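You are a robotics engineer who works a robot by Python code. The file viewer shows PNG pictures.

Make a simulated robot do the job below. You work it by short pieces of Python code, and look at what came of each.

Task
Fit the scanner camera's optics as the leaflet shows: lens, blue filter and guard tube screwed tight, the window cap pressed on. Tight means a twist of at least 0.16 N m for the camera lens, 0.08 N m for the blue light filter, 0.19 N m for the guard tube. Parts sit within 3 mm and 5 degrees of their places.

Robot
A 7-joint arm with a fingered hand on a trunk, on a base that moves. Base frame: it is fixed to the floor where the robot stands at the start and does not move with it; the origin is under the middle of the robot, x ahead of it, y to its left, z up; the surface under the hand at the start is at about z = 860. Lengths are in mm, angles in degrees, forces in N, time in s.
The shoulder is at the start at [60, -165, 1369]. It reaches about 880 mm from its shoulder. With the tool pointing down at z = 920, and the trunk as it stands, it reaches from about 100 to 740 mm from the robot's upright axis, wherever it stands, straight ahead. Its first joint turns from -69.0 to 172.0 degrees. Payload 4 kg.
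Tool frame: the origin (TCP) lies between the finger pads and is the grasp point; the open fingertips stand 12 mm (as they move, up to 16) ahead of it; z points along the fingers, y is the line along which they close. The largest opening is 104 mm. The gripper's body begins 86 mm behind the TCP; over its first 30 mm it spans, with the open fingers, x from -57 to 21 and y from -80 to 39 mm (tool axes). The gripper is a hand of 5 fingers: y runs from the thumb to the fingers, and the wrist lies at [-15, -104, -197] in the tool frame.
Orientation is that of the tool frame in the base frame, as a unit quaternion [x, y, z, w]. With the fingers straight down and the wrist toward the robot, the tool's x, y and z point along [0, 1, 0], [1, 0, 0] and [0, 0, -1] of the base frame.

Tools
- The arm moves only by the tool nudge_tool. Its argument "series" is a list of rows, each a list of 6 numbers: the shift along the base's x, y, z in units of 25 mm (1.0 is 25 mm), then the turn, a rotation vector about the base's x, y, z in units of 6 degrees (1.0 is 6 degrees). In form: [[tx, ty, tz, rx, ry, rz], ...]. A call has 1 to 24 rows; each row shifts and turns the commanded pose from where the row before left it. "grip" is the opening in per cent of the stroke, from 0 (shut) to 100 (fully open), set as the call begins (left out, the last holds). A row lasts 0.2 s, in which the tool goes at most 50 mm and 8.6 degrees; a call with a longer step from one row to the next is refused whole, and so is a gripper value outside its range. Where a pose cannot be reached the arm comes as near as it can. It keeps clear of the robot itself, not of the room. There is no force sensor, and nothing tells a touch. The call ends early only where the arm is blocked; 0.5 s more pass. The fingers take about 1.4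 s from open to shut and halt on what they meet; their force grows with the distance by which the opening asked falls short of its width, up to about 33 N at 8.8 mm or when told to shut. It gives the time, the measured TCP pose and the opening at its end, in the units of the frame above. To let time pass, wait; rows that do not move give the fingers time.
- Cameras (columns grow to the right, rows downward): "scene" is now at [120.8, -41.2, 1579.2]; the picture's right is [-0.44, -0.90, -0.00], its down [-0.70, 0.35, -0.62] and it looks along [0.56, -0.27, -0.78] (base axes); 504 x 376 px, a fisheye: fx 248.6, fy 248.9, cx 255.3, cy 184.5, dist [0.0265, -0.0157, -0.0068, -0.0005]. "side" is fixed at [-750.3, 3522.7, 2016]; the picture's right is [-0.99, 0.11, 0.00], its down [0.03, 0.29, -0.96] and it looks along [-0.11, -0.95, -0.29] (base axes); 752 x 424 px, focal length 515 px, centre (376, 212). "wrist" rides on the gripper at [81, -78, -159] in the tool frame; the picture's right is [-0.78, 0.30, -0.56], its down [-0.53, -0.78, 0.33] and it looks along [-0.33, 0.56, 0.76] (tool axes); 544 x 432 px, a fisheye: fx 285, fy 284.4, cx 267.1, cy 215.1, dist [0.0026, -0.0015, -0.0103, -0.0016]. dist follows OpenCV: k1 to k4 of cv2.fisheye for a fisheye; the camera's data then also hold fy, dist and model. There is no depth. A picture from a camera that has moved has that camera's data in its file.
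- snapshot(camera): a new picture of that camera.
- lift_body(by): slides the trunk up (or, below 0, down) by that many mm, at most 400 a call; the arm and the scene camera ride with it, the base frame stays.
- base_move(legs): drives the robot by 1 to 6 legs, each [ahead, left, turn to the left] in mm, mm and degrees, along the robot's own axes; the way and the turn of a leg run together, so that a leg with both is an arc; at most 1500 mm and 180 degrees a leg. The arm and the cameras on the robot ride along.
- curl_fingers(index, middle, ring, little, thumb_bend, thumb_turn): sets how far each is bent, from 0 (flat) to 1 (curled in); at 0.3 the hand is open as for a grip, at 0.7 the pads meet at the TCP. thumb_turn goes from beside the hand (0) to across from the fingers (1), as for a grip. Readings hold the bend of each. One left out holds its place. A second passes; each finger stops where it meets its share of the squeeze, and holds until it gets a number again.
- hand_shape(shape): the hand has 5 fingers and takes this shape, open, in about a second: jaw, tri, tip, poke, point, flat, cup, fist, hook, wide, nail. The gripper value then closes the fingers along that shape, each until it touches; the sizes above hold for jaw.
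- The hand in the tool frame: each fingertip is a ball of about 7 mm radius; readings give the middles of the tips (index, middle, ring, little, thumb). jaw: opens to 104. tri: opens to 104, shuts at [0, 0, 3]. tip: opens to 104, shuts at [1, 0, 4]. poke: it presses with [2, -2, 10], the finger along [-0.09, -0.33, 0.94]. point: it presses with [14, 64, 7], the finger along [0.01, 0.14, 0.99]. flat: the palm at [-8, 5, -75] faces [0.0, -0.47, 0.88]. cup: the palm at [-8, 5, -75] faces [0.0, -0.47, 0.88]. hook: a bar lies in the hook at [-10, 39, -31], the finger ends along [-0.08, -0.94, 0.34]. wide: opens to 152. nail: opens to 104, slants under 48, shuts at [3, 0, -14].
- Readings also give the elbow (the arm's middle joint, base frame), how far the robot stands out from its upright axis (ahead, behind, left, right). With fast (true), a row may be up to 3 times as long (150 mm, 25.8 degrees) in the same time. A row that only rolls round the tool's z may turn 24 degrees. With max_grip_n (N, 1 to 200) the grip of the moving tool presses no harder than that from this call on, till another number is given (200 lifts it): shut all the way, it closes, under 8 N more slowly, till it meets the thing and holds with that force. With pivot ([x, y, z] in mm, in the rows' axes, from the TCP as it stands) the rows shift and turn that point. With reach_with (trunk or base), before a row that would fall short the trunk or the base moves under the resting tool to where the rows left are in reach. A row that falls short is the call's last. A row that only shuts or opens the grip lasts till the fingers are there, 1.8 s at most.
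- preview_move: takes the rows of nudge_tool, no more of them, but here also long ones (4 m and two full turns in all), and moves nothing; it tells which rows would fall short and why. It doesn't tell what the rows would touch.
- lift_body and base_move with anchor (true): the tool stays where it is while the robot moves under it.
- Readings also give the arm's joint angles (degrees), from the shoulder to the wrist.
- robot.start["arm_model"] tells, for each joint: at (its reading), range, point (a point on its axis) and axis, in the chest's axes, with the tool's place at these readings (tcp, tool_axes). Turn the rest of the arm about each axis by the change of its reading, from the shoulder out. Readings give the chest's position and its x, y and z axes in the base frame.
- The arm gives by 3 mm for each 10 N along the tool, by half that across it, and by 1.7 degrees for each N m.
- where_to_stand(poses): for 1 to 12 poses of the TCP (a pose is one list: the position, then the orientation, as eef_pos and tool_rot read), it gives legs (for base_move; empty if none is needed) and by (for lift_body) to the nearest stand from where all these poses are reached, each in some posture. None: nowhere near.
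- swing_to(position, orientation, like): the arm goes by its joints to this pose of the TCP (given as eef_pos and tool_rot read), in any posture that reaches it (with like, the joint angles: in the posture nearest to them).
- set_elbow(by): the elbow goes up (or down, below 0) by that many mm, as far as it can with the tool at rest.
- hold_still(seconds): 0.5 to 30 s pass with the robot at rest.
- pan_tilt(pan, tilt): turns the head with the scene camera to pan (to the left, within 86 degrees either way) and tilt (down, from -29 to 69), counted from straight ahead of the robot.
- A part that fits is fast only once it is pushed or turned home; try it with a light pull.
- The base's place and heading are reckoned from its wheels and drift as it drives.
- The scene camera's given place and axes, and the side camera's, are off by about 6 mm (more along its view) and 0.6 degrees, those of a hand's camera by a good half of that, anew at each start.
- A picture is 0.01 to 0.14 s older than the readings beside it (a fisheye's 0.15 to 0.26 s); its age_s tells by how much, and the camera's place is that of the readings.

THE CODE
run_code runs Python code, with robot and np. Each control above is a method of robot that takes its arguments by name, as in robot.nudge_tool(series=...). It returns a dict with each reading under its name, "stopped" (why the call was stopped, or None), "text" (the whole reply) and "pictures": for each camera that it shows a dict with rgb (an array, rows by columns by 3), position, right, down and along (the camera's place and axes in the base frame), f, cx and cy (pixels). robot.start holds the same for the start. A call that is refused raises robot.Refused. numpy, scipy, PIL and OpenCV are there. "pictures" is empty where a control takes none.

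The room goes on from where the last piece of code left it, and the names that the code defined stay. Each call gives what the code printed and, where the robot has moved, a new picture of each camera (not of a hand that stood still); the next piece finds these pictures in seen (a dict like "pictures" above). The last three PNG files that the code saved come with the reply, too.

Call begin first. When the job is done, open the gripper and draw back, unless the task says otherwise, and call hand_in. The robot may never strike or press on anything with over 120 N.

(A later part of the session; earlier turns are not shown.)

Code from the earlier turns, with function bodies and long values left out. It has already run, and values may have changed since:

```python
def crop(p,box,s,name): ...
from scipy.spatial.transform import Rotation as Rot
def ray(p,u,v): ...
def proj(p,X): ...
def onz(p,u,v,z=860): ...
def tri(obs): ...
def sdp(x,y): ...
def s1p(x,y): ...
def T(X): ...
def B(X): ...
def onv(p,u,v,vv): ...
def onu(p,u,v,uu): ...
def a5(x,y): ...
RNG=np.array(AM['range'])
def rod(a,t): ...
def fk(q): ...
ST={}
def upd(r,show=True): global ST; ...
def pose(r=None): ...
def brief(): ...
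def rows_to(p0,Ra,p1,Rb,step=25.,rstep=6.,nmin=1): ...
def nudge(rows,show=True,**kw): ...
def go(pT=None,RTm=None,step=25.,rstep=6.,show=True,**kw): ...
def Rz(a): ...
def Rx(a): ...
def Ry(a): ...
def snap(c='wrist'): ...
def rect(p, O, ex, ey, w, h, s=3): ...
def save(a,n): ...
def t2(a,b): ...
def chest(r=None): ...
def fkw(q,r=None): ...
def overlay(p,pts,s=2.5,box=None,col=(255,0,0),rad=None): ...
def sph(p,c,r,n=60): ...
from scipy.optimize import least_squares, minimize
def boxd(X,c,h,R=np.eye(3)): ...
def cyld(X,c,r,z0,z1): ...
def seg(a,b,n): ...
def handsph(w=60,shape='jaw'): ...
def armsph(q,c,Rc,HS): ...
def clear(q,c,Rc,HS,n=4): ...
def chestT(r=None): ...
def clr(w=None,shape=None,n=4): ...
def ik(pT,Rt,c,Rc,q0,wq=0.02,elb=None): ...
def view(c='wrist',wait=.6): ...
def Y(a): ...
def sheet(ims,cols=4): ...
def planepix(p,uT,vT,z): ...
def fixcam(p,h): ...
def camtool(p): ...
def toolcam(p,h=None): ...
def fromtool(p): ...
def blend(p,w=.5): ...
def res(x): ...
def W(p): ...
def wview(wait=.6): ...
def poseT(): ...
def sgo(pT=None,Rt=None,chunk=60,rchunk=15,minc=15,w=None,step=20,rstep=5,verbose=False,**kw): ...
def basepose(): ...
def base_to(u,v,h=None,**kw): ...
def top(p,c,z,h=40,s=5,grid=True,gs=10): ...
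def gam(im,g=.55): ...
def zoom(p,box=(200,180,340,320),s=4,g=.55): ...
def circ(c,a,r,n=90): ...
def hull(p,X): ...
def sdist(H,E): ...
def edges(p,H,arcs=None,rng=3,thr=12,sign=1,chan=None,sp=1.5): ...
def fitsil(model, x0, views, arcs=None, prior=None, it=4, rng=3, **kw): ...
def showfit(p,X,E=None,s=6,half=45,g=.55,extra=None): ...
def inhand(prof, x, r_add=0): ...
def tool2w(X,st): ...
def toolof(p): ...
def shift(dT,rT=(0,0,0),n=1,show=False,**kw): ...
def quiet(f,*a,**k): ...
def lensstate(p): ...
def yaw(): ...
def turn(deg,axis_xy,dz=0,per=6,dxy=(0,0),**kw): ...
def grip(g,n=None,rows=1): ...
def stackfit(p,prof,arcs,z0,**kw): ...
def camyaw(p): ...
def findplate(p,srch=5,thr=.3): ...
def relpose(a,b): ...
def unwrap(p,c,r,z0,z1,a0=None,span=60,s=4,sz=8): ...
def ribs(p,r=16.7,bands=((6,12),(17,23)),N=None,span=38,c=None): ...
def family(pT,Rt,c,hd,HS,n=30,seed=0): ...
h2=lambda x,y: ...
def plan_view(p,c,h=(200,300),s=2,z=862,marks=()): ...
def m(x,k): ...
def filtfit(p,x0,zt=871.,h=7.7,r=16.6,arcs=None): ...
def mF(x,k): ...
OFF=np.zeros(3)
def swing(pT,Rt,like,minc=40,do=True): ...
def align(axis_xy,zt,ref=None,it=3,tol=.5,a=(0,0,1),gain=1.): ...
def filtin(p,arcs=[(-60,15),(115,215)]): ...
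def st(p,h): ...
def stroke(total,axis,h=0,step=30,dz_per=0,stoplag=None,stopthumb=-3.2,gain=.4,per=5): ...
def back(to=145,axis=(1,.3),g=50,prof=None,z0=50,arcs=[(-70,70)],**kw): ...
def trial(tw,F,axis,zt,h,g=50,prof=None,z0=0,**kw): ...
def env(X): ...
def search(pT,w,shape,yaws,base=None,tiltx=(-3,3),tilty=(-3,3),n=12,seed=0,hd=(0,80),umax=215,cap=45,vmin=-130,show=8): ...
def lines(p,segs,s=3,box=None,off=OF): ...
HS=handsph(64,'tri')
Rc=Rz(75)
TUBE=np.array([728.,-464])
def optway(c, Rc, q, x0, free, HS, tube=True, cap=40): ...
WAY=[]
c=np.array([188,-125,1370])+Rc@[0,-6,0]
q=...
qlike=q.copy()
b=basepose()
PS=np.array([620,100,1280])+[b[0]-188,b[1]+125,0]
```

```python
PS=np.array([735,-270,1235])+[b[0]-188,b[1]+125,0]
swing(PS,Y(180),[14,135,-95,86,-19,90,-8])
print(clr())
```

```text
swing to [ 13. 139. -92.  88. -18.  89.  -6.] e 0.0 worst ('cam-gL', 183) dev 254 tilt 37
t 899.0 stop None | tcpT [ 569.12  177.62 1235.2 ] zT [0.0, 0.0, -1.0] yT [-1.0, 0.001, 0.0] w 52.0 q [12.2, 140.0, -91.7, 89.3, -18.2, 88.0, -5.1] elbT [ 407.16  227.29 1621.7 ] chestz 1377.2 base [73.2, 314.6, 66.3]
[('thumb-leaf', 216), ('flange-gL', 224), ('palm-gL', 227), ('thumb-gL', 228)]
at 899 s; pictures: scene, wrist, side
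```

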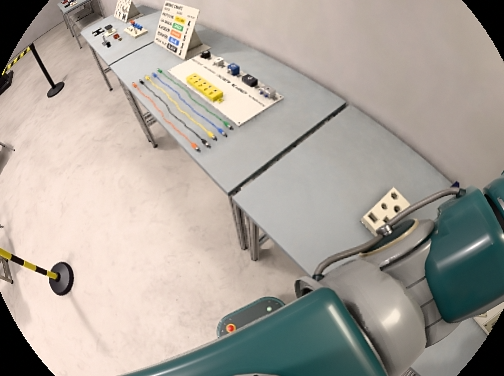

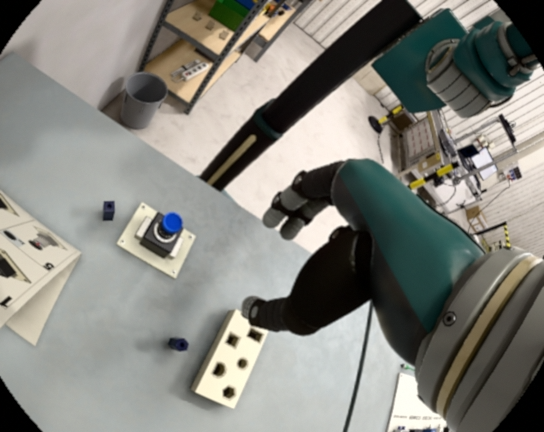

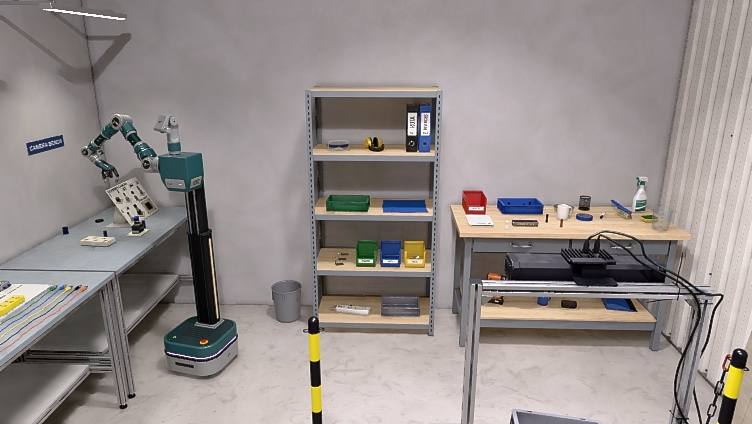

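```python
base_to(120,-80);base_to(186,-120)
grip(64)
pa=wview()
MK=[(755,13,863),(755,-409,863),(563,-409,861),(563,13,861),(871,-112,868),(826,-305,912),(728,-464,926),(715,15,1120),(715,-409,1120),(983,-506,860),(700,-506,860),(500,-506,860),(275,-506,860),(275,-200,860)]
save(plan_view(pa,(650,-330),(380,260),1.6,marks=MK),'a.png');print(clr())
```

```text
t 902.3 stop None | tcpT [ 677.98 -213.06 1233.9 ] zT [-0.002, 0.004, -1.0] yT [-1.0, -0.004, 0.002] w 52.0 q [12.2, 139.9, -91.7, 89.3, -18.2, 88.0, -5.1] elbT [ 515.36 -164.4  1616.5 ] chestz 1378.7 base [114.4, -96.1, 67.2]
   baseT [128.02 -77.02  76.2 ]
t 904.1 stop None | tcpT [ 734.89 -256.6  1235.5 ] zT [-0.002, 0.004, -1.0] yT [-1.0, -0.004, 0.002] w 52.0 q [12.2, 140.0, -91.7, 89.4, -18.2, 88.0, -5.1] elbT [ 575.65 -206.9  1619.2 ] chestz 1378.1 base [164.2, -146.6, 66.9]
   baseT [ 185.11 -119.11   75.9 ]
[('fing-leaf', 101), ('fore-back', 103), ('wrist-back', 107), ('thumb-leaf', 116)]
at 906 s; pictures: scene, wrist, side, a.png
```

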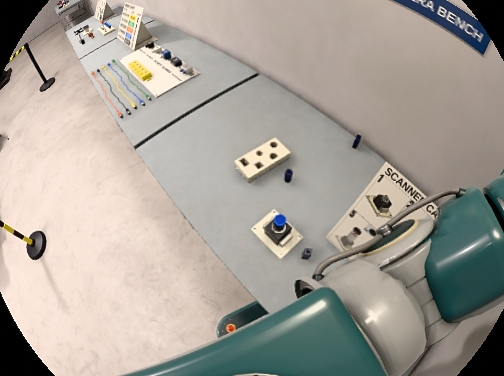

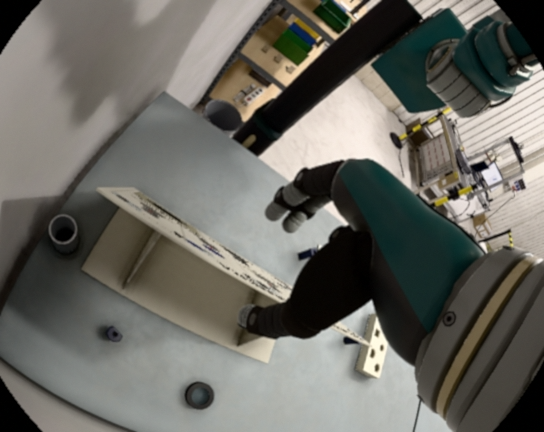

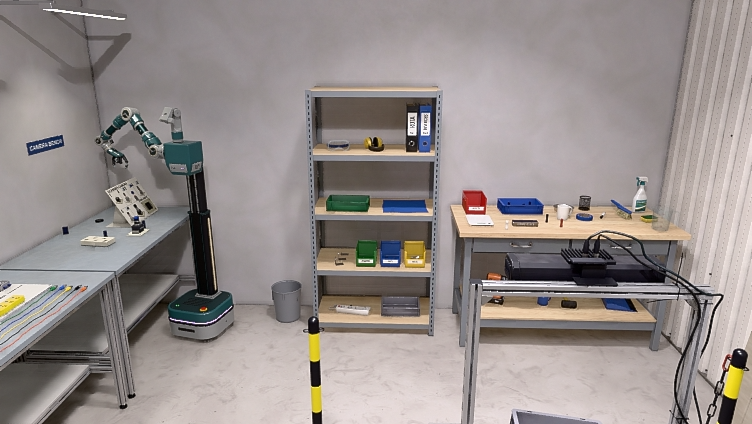

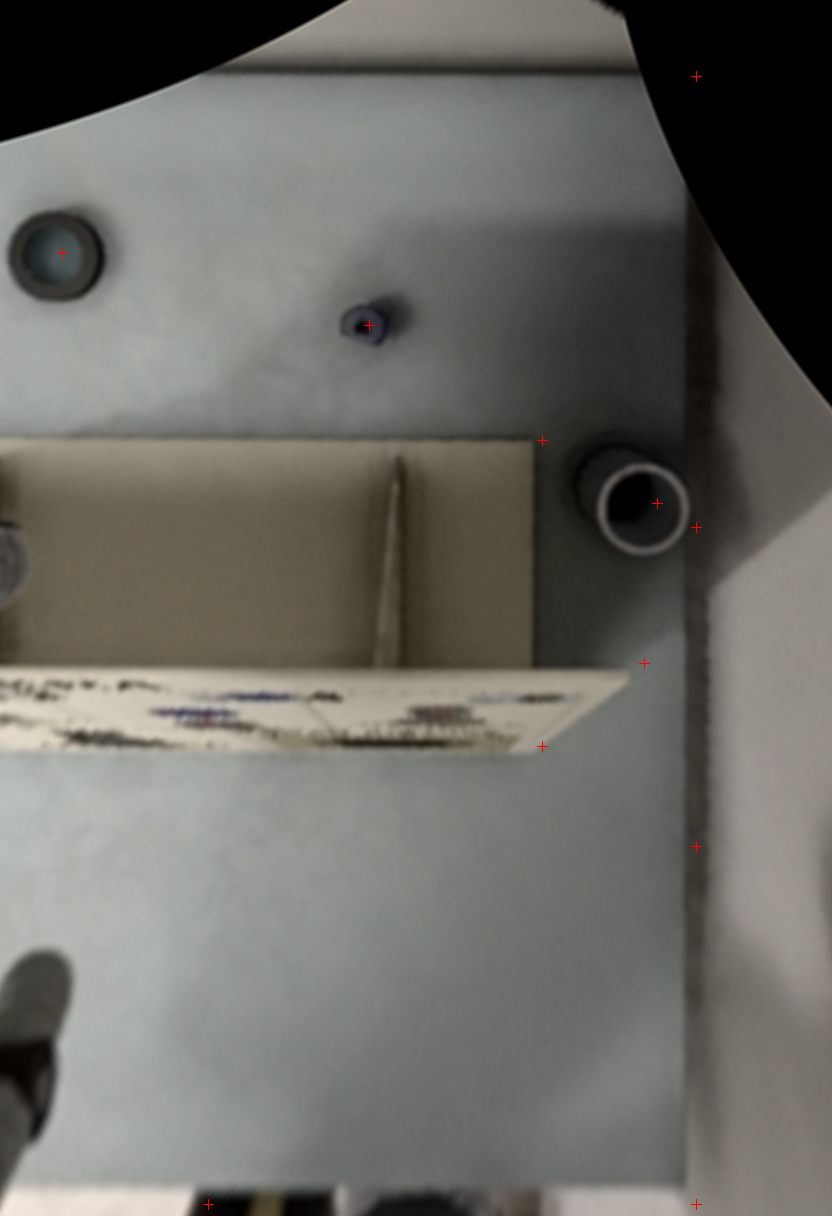

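```python
OFF=np.array([0,6.,0]);TUBE=np.array([725.,-462])
def RW(x): return Y(x[3])@Rx(x[4])@Ry(x[5])
def way(x,**kw): return sgo(np.array(x[:3])+OFF,RW(x),chunk=35,rchunk=6,minc=kw.pop('minc',20),step=12,rstep=3,**kw)
TV=[]
ok=way(WAY[7]) and way(WAY[6]) and way(WAY[5])
TV.append(wview())
```

```text
t 911.3 stop None | tcpT [ 778.76 -393.62 1201.6 ] zT [-0.002, -0.171, -0.985] yT [-1.0, -0.005, 0.003] w 63.4 q [17.4, 126.3, -109.2, 67.4, -23.9, 89.0, -14.1] elbT [ 624.72 -225.85 1555.2 ] chestz 1377.9 base [164.3, -146.7, 66.9]
   clr [('cam-right', 38), ('fore-back', 60), ('wrist-back', 62), ('fing-leaf', 70)]
t 913.5 stop None | tcpT [ 800.5  -411.34 1138.7 ] zT [-0.001, -0.27, -0.963] yT [-1.0, -0.002, 0.002] w 63.4 q [18.9, 115.3, -114.0, 59.3, -23.9, 85.1, -10.9] elbT [ 655.9  -220.71 1496.8 ] chestz 1377.9 base [164.3, -146.7, 66.9]
   clr [('fing-leaf', 36), ('fore-back', 39), ('cam-right', 39), ('wrist-back', 41)]
t 916.4 stop None | tcpT [ 818.53 -431.16 1080.7 ] zT [0.059, -0.362, -0.93] yT [-0.998, -0.019, -0.056] w 63.4 q [20.8, 106.6, -120.8, 54.4, -21.9, 77.1, -7.8] elbT [ 674.18 -215.29 1447.1 ] chestz 1377.9 base [164.3, -146.7, 66.9]
   clr [('fore-back', 33), ('fing-leaf', 35), ('wrist-back', 36), ('palm-leaf', 38)]
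at 917 s; pictures: scene, wrist, side
```

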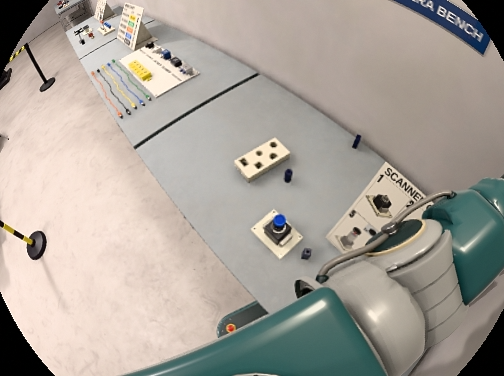

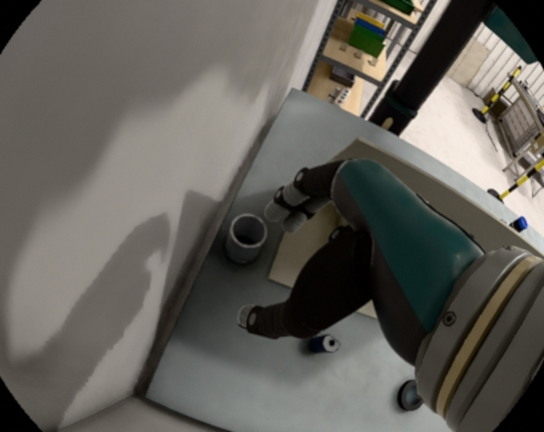

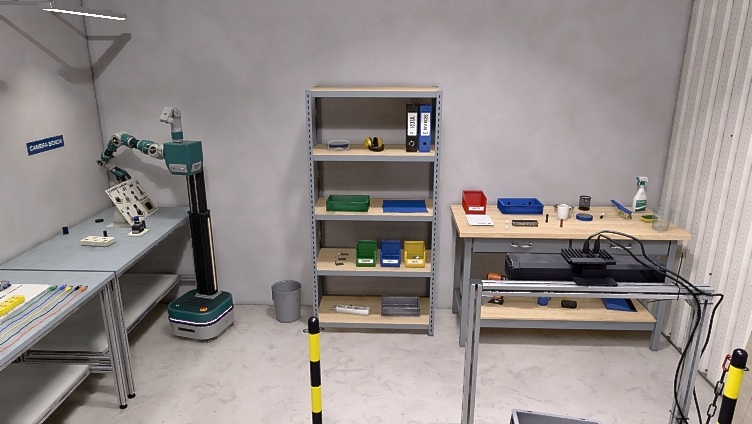

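```python
upd(robot.lift_body(by=-60));print(clr())
ok=way(WAY[4]);TV.append(wview())
ok=ok and way(WAY[3]);TV.append(wview())
ok=ok and way([765,-459,950,181,-8,28]);TV.append(wview())
save(sheet([gam(top(p,(725,-456),926,45,4)) for p in TV]+[gam(top(p,(725,-456),860,45,4)) for p in TV],4),'a.png')
```

```text
t 918.4 stop None | tcpT [ 817.05 -430.79 1020.3 ] zT [0.059, -0.362, -0.93] yT [-0.998, -0.018, -0.056] w 63.4 q [22.1, 106.5, -121.4, 54.2, -22.6, 77.0, -7.3] elbT [ 671.48 -215.51 1392.9 ] chestz 1322.4 base [164.3, -146.7, 66.9]
[('fore-back', 35), ('wrist-back', 38), ('cam-right', 39), ('palm-leaf', 40)]
t 919.0 stop None | tcpT [ 808.17 -432.9  1018.3 ] zT [0.024, -0.359, -0.933] yT [-1.0, -0.021, -0.018] w 63.4 q [22.2, 105.9, -122.5, 54.3, -22.3, 78.5, -8.5] elbT [ 674.64 -215.62 1387.6 ] chestz 1322.5 base [164.3, -146.7, 66.9]
   clr [('palm-leaf', 36), ('fore-back', 36), ('cam-right', 36), ('wrist-back', 39)]
t 922.4 stop None | tcpT [ 787.09 -451.33  961.4 ] zT [-0.041, -0.445, -0.895] yT [-0.998, -0.022, 0.057] w 63.4 q [21.7, 93.7, -135.0, 48.4, -13.3, 76.3, -9.5] elbT [ 684.74 -194.38 1325.6 ] chestz 1322.5 base [164.3, -146.7, 66.9]
   clr [('cam-right', 35), ('palm-gR', 36), ('fing-gR', 40), ('fing-right', 40)]
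t 924.1 stop None | tcpT [ 765.87 -452.87  949.4 ] zT [-0.109, -0.474, -0.874] yT [-0.991, -0.022, 0.135] w 63.4 q [20.7, 91.1, -135.9, 49.5, -14.1, 77.1, -8.8] elbT [ 687.21 -193.38 1307.1 ] chestz 1322.5 base [164.3, -146.7, 66.9]
   clr [('palm-gR', 31), ('fing-right', 39), ('cam-right', 39), ('fing-gR', 40)]
at 925 s; pictures: scene, wrist, side, a.png
```

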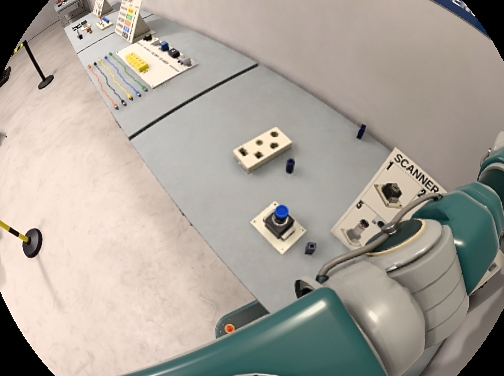

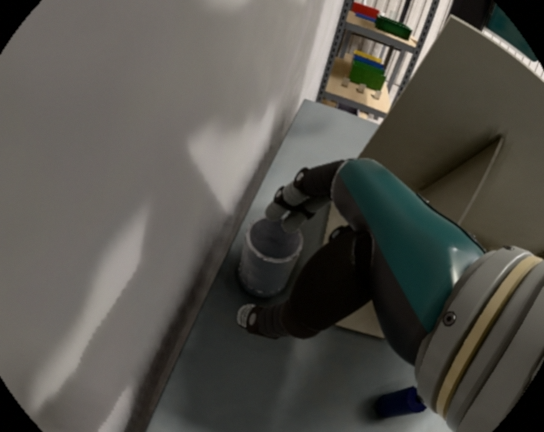

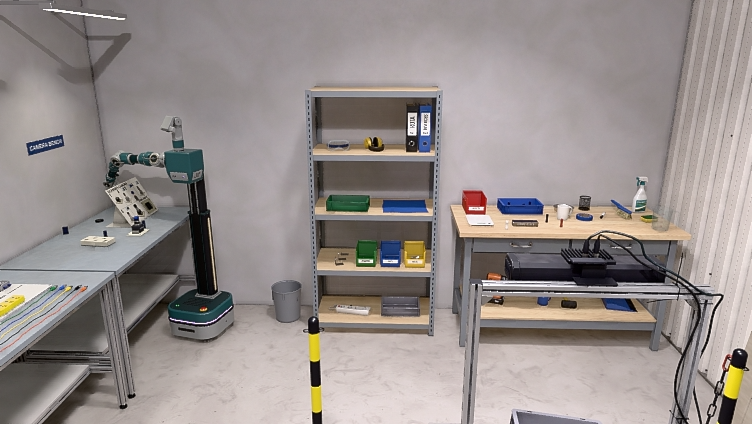

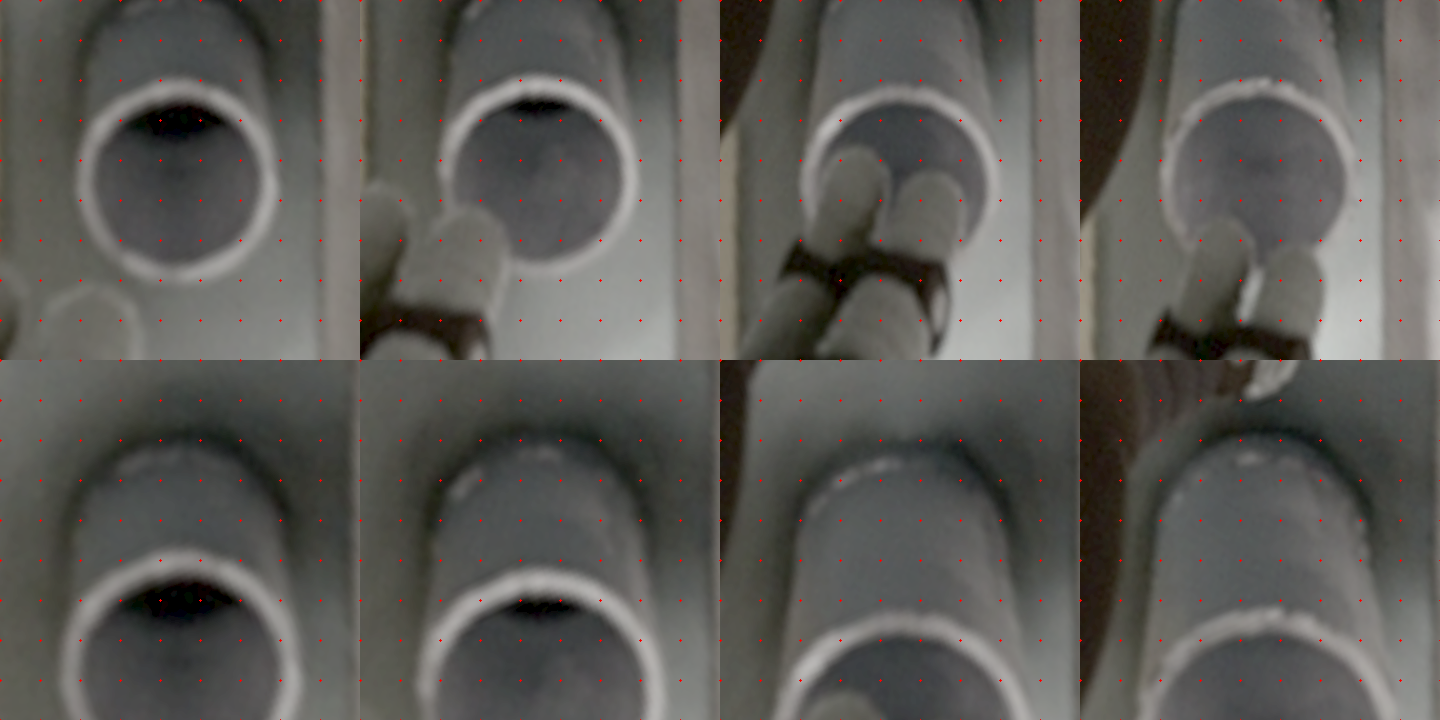

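```python
def tubeclr():
    c,Rc=chestT();q=np.array(ST['joint angles']);c=c+poseT()[0]-(c+Rc@fk(q)[0]);X=armsph(q,c,Rc,handsph(ST['gripper_width'],'tri'));d=cyld(X[2]-OFF,TUBE,24.3,860,925)-X[3];return X[4][d.argmin()],d.min().round(1)
ims=[]
for x in ([740,-462,942,181,-13,28],[728,-462,936,181,-11,28],[725.5,-462,922,181,-6,27],[725.5,-462,909,181,-3,27]):
    ok=way(x,minc=17);p=wview();print(tubeclr());ims.append(zoom(p,(200,170,340,350),2.8))
    if not ok: break
save(sheet(ims,4),'a.png');save(gam(top(p,(725,-456),925,50,7)),'b.png')
tp,tR=toolof(p);print(tR.T@(np.array([725,-456,909])-tp))
```

```text
t 925.6 stop None | tcpT [ 740.25 -455.41  945.  ] zT [-0.191, -0.47, -0.862] yT [-0.975, -0.014, 0.223] w 63.4 q [18.8, 88.8, -137.4, 50.2, -12.3, 79.0, -11.2] elbT [ 690.23 -186.22 1295.7 ] chestz 1322.5 base [164.3, -146.7, 66.9]
   clr [('palm-gR', 28), ('palm-leaf', 29), ('fing-leaf', 33), ('cam-right', 35)]
('fing', np.float64(11.5))
t 927.6 stop None | tcpT [ 727.87 -455.85  935.3 ] zT [-0.166, -0.476, -0.864] yT [-0.981, -0.012, 0.195] w 63.4 q [20.0, 90.5, -136.0, 55.2, -14.9, 74.2, -8.1] elbT [ 685.14 -191.78 1304.1 ] chestz 1322.5 base [164.3, -146.7, 66.9]
   clr [('palm-leaf', 22), ('palm-gR', 25), ('fing-leaf', 26), ('cam-right', 36)]
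('thumb', np.float64(6.2))
t 929.1 stop None | tcpT [ 725.3  -456.25  923.8 ] zT [-0.087, -0.456, -0.886] yT [-0.994, -0.018, 0.106] w 63.4 q [20.5, 93.0, -134.6, 60.3, -14.8, 66.7, -6.6] elbT [ 690.9 -193.  1318.5] chestz 1322.5 base [164.2, -146.7, 66.9]
   clr [('palm-leaf', 21), ('fing-leaf', 25), ('palm-gR', 26), ('flange-gR', 29)]
('thumb', np.float64(4.3))
t 930.3 stop None | tcpT [ 725.64 -455.8   907.9 ] zT [-0.035, -0.451, -0.892] yT [-0.999, -0.019, 0.049] w 63.4 q [20.1, 92.5, -134.8, 61.9, -12.6, 61.8, -6.1] elbT [ 686.37 -188.04 1316.4 ] chestz 1322.5 base [164.3, -146.7, 66.9]
   clr [('palm-gR', 26), ('flange-gR', 26), ('palm-leaf', 27), ('fing-leaf', 31)]
('fing', np.float64(5.1))
[ 1.09  1.31 -0.51]
at 931 s; pictures: scene, wrist, side, a.png, b.png
```

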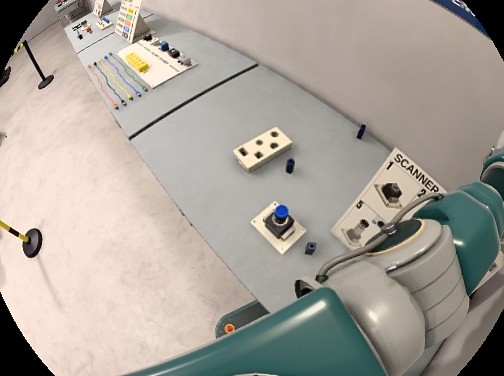

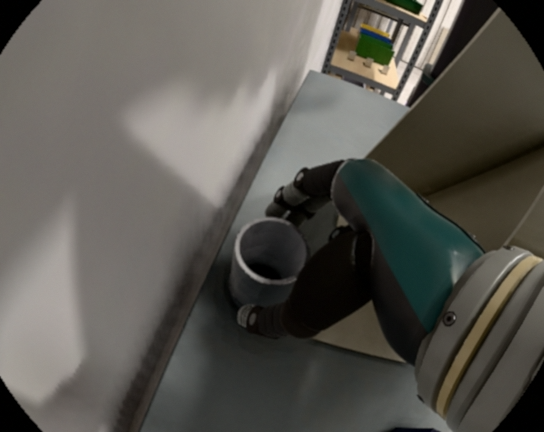

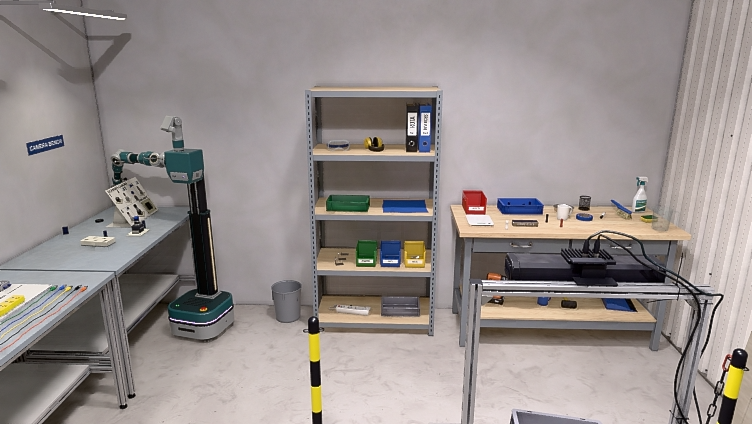

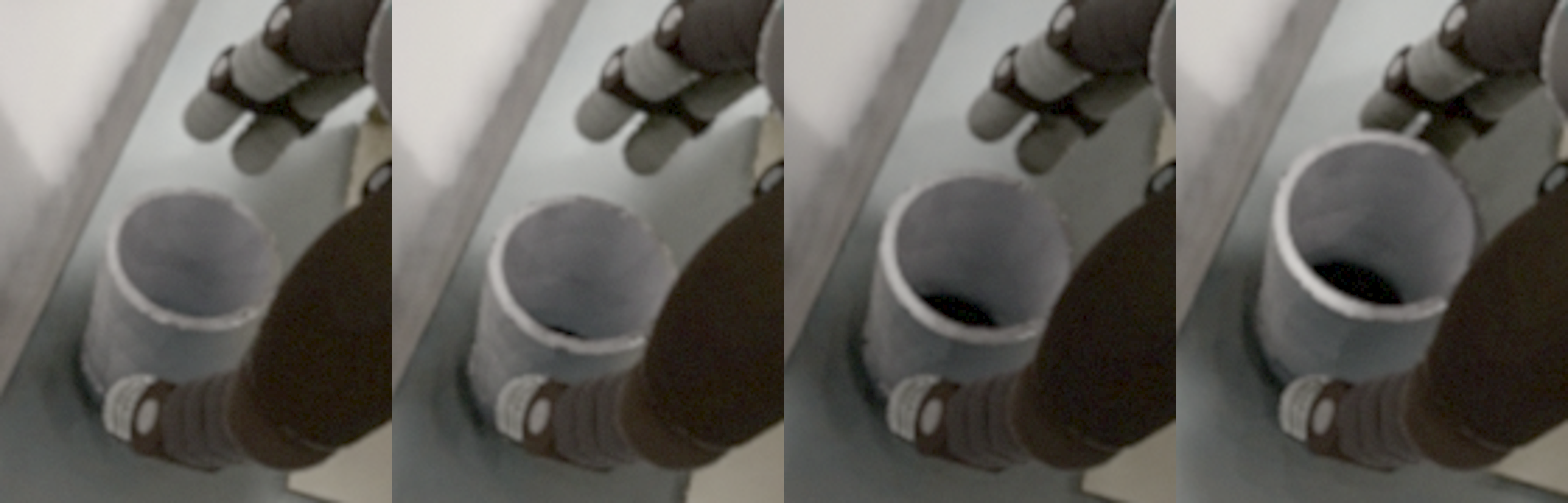

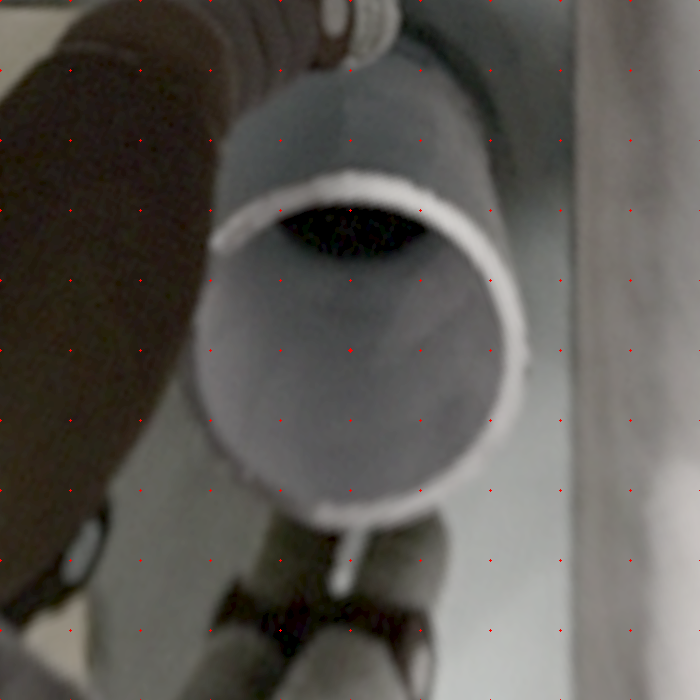

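```python
shift([-.5,1.2,0]);p0=wview()
grip(0,4);pa=wview();print(ST['gripper_width'],ST['fingertips'],poseT()[0])
grip(0,14,2);pb=wview();print(ST['gripper_width'],ST['fingertips'],poseT()[0])
shift([4,0,10],n=4);pc=wview();print(ST['gripper_width'],ST['fingertips'],poseT()[0])
save(sheet([zoom(q,(200,170,340,350),2.8) for q in (p0,pa,pb,pc)],4),'a.png')
GP,GR=toolof(pb)
```

```text
43.9 [[8.6, 28.6, 4.0], [-9.4, 29.0, 3.1], [-24.8, -7.4, -60.8], [-35.9, -6.9, -67.3], [-0.7, -30.8, 3.1]] [ 724.52 -455.16  908.5 ]
41.9 [[9.6, 26.7, 3.9], [-8.9, 27.4, 3.6], [-25.4, -3.8, -64.6], [-36.8, -5.1, -70.2], [0.4, -29.2, 3.0]] [ 724.59 -454.95  908.6 ]
41.6 [[9.6, 26.7, 3.9], [-8.9, 27.4, 3.6], [-25.4, -3.8, -64.6], [-36.8, -5.1, -70.2], [-1.0, -30.4, 2.8]] [ 728.14 -453.68  918.1 ]
at 937 s; pictures: scene, wrist, side, a.png
```

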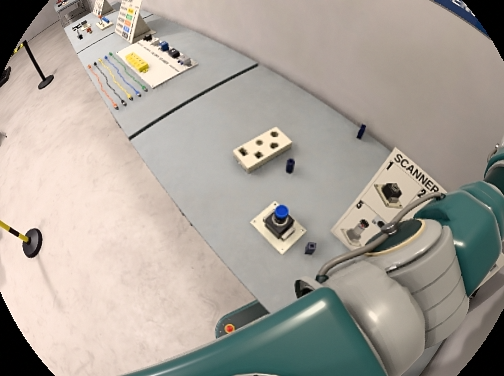

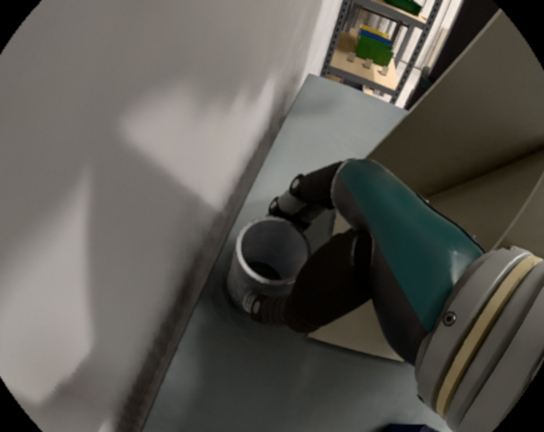

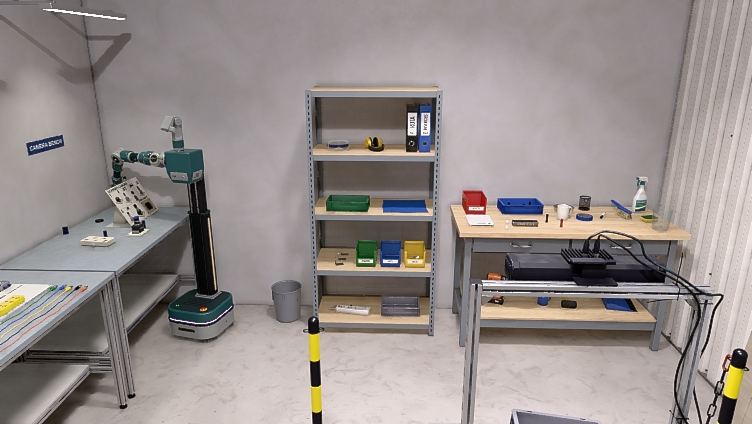

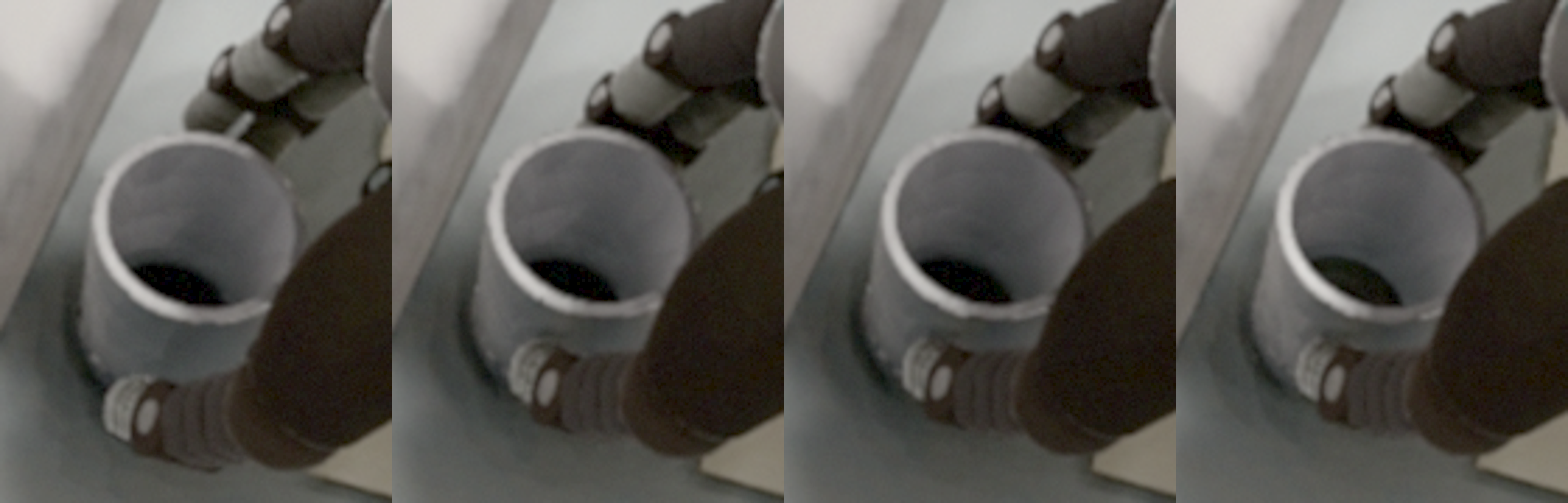

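```python
ok=way([760,-460,935,181,-3,27]) and way(WAY[3]) and way(WAY[4])
if ok:
    upd(robot.lift_body(by=55));print(clr())
    ok=way(WAY[5]) and way(WAY[6]) and way(WAY[7]) and way([745,-300,1245,180,0,10])
pd=wview();save(sheet([zoom(q,(200,170,340,350),4) for q in (pc,pd)],2),'a.png')
```

```text
t 938.6 stop None | tcpT [ 760.79 -454.68  935.1 ] zT [-0.04, -0.454, -0.89] yT [-0.998, -0.016, 0.054] w 41.6 q [19.6, 93.0, -133.8, 54.7, -12.9, 69.6, -7.6] elbT [ 688.67 -196.18 1321.  ] chestz 1322.5 base [164.3, -146.7, 66.9]
   clr [('palm-gR', 29), ('cam-right', 33), ('fing-right', 37), ('palm-leaf', 43)]
t 940.3 stop None | tcpT [ 793.13 -451.08  961.5 ] zT [-0.033, -0.446, -0.894] yT [-0.998, -0.029, 0.051] w 40.9 q [19.3, 93.5, -133.1, 47.9, -12.8, 76.4, -9.8] elbT [ 691.08 -195.4  1323.1 ] chestz 1322.5 base [164.3, -146.7, 66.9]
   clr [('palm-gR', 36), ('cam-right', 36), ('fing-gR', 40), ('fore-back', 40)]
t 943.4 stop None | tcpT [ 806.   -430.72 1019.  ] zT [0.017, -0.361, -0.932] yT [-1.0, -0.017, -0.012] w 40.5 q [16.8, 105.4, -120.2, 54.9, -19.2, 78.0, -9.6] elbT [ 676.34 -206.54 1391.1 ] chestz 1322.1 base [164.3, -146.7, 66.9]
   clr [('palm-leaf', 33), ('fing-leaf', 37), ('fore-back', 37), ('cam-right', 38)]
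t 944.6 stop None | tcpT [ 806.36 -431.67 1075.  ] zT [0.017, -0.361, -0.932] yT [-1.0, -0.017, -0.012] w 40.3 q [17.0, 105.2, -120.3, 54.8, -19.3, 77.8, -9.5] elbT [ 672.86 -211.44 1443.9 ] chestz 1378.3 base [164.2, -146.7, 66.9]
[('palm-leaf', 27), ('fing-leaf', 29), ('fore-back', 37), ('cam-right', 38)]
t 945.7 stop None | tcpT [ 817.47 -431.53 1079.3 ] zT [0.068, -0.357, -0.932] yT [-0.998, -0.017, -0.066] w 40.3 q [17.1, 106.6, -119.8, 55.1, -18.8, 76.0, -9.3] elbT [ 676.07 -209.32 1450.8 ] chestz 1378.3 base [164.3, -146.7, 66.9]
   clr [('fore-back', 35), ('palm-leaf', 36), ('cam-right', 37), ('fing-leaf', 38)]
t 948.4 stop None | tcpT [ 803.95 -412.62 1139.6 ] zT [0.003, -0.266, -0.964] yT [-1.0, -0.002, -0.002] w 40.3 q [15.5, 114.6, -114.3, 59.0, -20.1, 84.3, -13.1] elbT [ 658.06 -214.5  1494.4 ] chestz 1378.3 base [164.3, -146.7, 66.9]
   clr [('fore-back', 36), ('cam-right', 36), ('wrist-back', 38), ('fing-leaf', 45)]
t 950.5 stop None | tcpT [ 783.11 -392.32 1201.4 ] zT [0.003, -0.171, -0.985] yT [-1.0, 0.005, -0.004] w 40.3 q [13.9, 125.3, -109.6, 66.6, -20.1, 88.6, -16.0] elbT [ 629.03 -215.96 1553.2 ] chestz 1376.6 base [164.2, -146.7, 66.9]
   clr [('cam-right', 38), ('fore-back', 57), ('wrist-back', 58), ('fing-leaf', 77)]
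t 955.0 stop None | tcpT [ 745.27 -294.64 1243.  ] zT [-0.01, -0.175, -0.985] yT [-1.0, 0.003, 0.01] w 40.3 q [4.0, 138.4, -93.5, 86.3, -19.2, 87.2, -5.5] elbT [ 593.51 -173.9  1617.5 ] chestz 1378.0 base [164.2, -146.7, 66.9]
   clr [('fore-back', 92), ('wrist-back', 96), ('fing-leaf', 107), ('thumb-leaf', 122)]
at 956 s; pictures: scene, wrist, side, a.png
```

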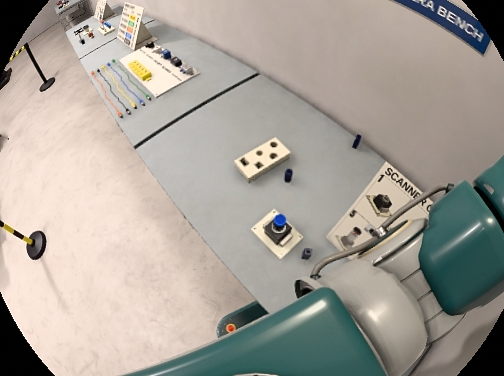

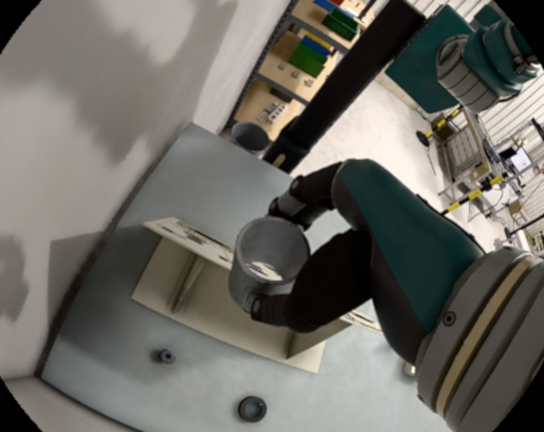

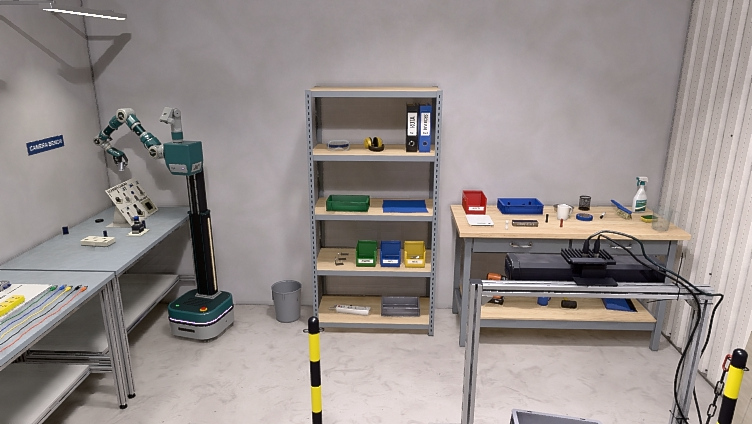

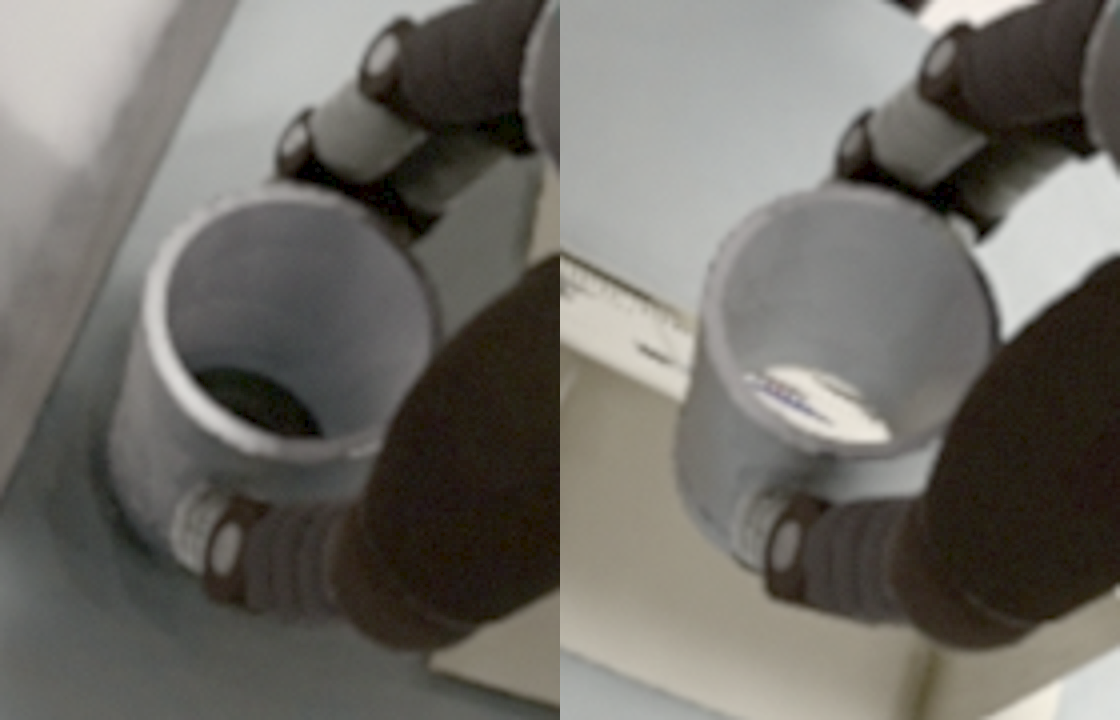

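```python
base_to(100,-40);OFF=np.zeros(3)
base_to(-110,480)
ok=sgo([400,335,1150],GR,chunk=60,rchunk=10) and sgo([390,335,980],GR,chunk=60,rchunk=10)
upd(robot.pan_tilt(pan=-80,tilt=55),False)
p=wview();save(plan_view(p,(450,300),(200,280),2,marks=[(390,335,860)]),'a.png')
```

```text
t 957.5 stop None | tcpT [ 661.13 -214.11 1242.5 ] zT [-0.009, -0.173, -0.985] yT [-1.0, 0.0, 0.009] w 40.3 q [3.9, 138.4, -93.4, 86.3, -19.1, 87.2, -5.4] elbT [ 505.73  -94.65 1615.5 ] chestz 1376.8 base [96.3, -57.1, 67.2]
   baseT [104.05 -41.33  76.2 ]
t 961.2 stop None | tcpT [ 437.75  319.21 1242.5 ] zT [-0.004, -0.173, -0.985] yT [-1.0, -0.021, 0.008] w 39.7 q [3.9, 138.5, -93.4, 86.5, -19.1, 87.1, -5.4] elbT [ 279.45  437.2  1614.7 ] chestz 1377.6 base [-49.3, 492.8, 68.0]
   baseT [-125.78  479.02   77.  ]
t 963.9 stop None | tcpT [ 398.12  332.27 1149.7 ] zT [-0.035, -0.451, -0.892] yT [-0.999, -0.017, 0.048] w 39.8 q [-10.1, 130.3, -82.7, 98.2, -24.8, 71.6, 14.8] elbT [ 323.31  484.34 1579.6 ] chestz 1377.4 base [-49.3, 493.0, 68.0]
   clr [('thumb-stack', 228), ('fing-stack', 239), ('thumb-block', 255), ('fing-block', 271)]
t 967.1 stop None | tcpT [386.5  336.61 978.9 ] zT [-0.034, -0.449, -0.893] yT [-0.999, -0.017, 0.047] w 39.2 q [-15.6, 105.7, -73.8, 88.0, -31.5, 60.7, 25.9] elbT [ 381.28  457.17 1447.  ] chestz 1377.4 base [-49.3, 493.0, 68.0]
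   clr [('thumb-block', 105), ('fing-block', 145), ('flange-block', 156), ('thumb-stack', 164)]
at 969 s; pictures: scene, wrist, side, a.png
```

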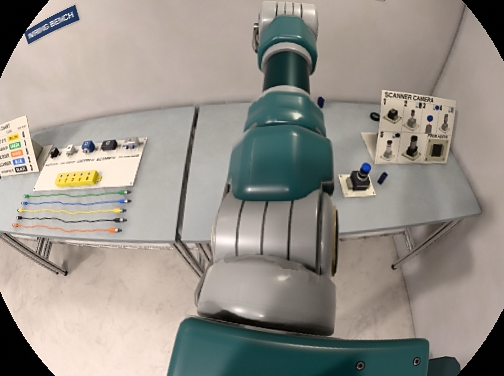

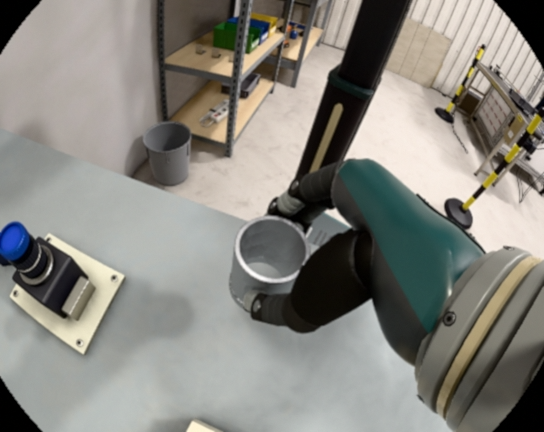

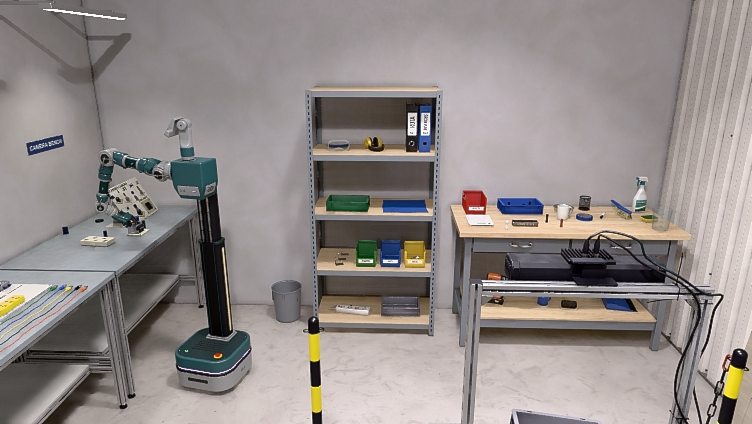

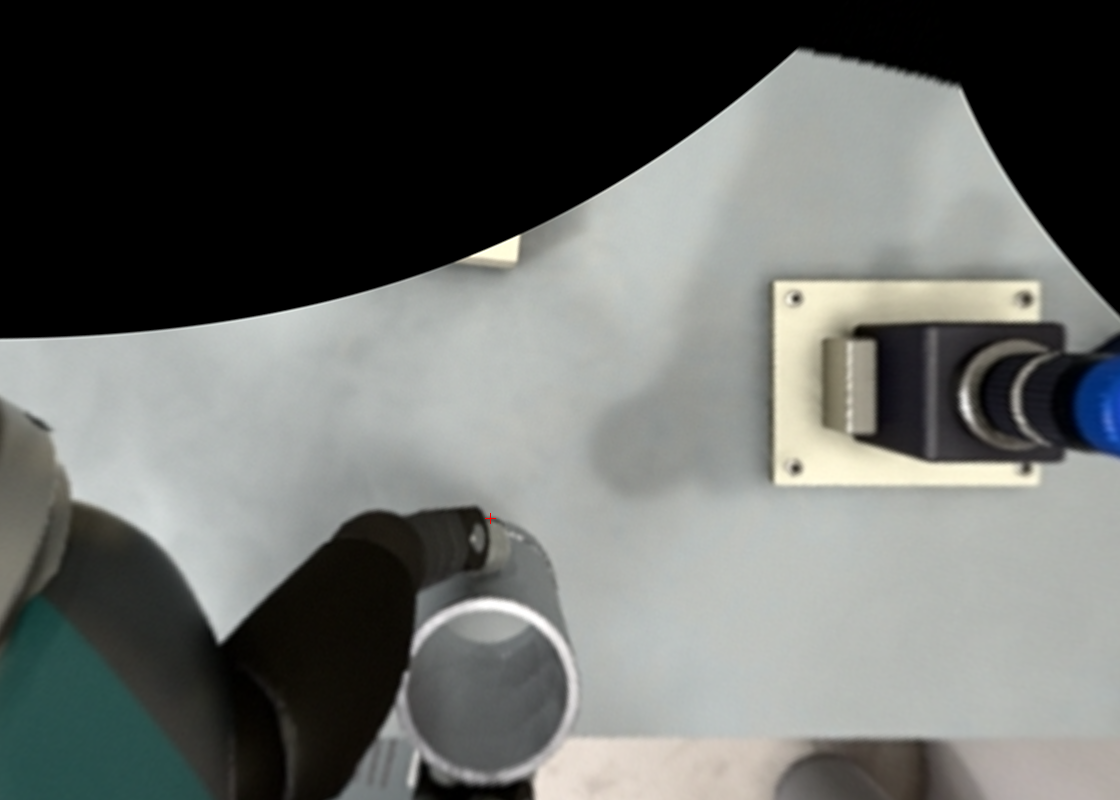

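```python
sgo([392,335,916],GR,chunk=35,step=10)
for i in range(6):
    shift([0,0,-1.7]);p=wview(.5);print(toolof(p)[0],ST['gripper_width'])
    if toolof(p)[0][2]<907.5: break
save(sheet([zoom(q,(200,170,340,350),4) for q in (p0,p)],2),'a.png')
```

```text
t 971.6 stop None | tcpT [392.6  334.53 918.3 ] zT [-0.024, -0.451, -0.892] yT [-0.999, -0.027, 0.04] w 39.4 q [-15.8, 95.1, -70.0, 78.5, -37.4, 61.6, 29.4] elbT [ 384.93  441.15 1385.  ] chestz 1376.7 base [-49.3, 493.0, 68.0]
   clr [('thumb-block', 65), ('flange-block', 97), ('fing-block', 116), ('wrist-block', 121)]
[392.83 335.98 915.87] 39.4
[391.75 336.14 914.88] 39.4
[391.9  335.58 912.85] 39.4
[391.61 335.65 910.06] 39.4
[392.93 335.19 908.56] 39.4
[392.02 334.85 907.28] 39.4
at 978 s; pictures: scene, wrist, side, a.png
```

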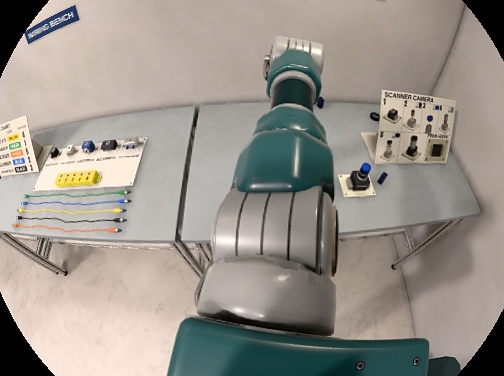

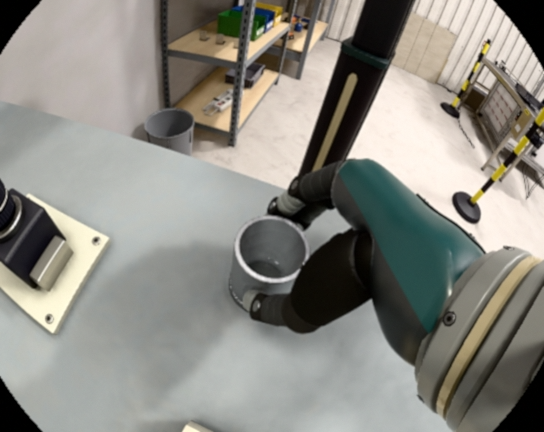

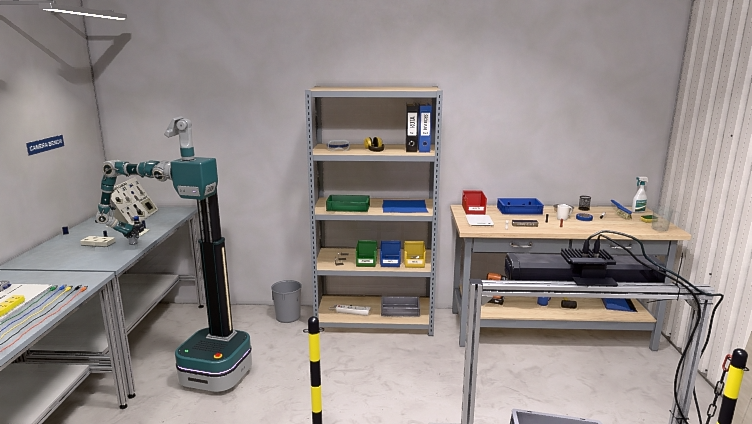

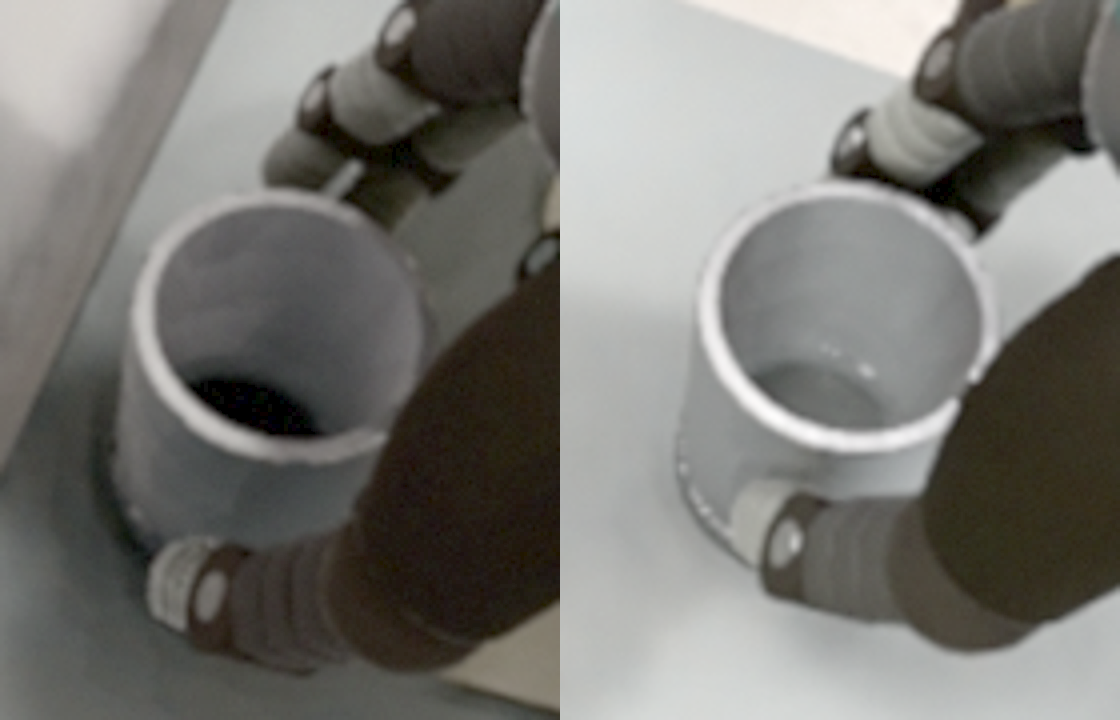

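```python
for i in range(2):
    shift([0,0,-1.2]);p=wview(.5);print(toolof(p)[0],ST['gripper_width'])
grip(0,3,3);grip(72);pa=wview();print(toolof(pa)[0])
shift([0,0,45],n=6);pb=wview()
save(sheet([zoom(q,(180,170,340,350),3.2) for q in (p,pa,pb)],3),'a.png')
```

```text
[392.09 334.86 906.89] 39.4
[391.67 334.73 905.9 ] 40.0
[392.38 336.09 904.5 ]
at 985 s; pictures: scene, wrist, side, a.png
```

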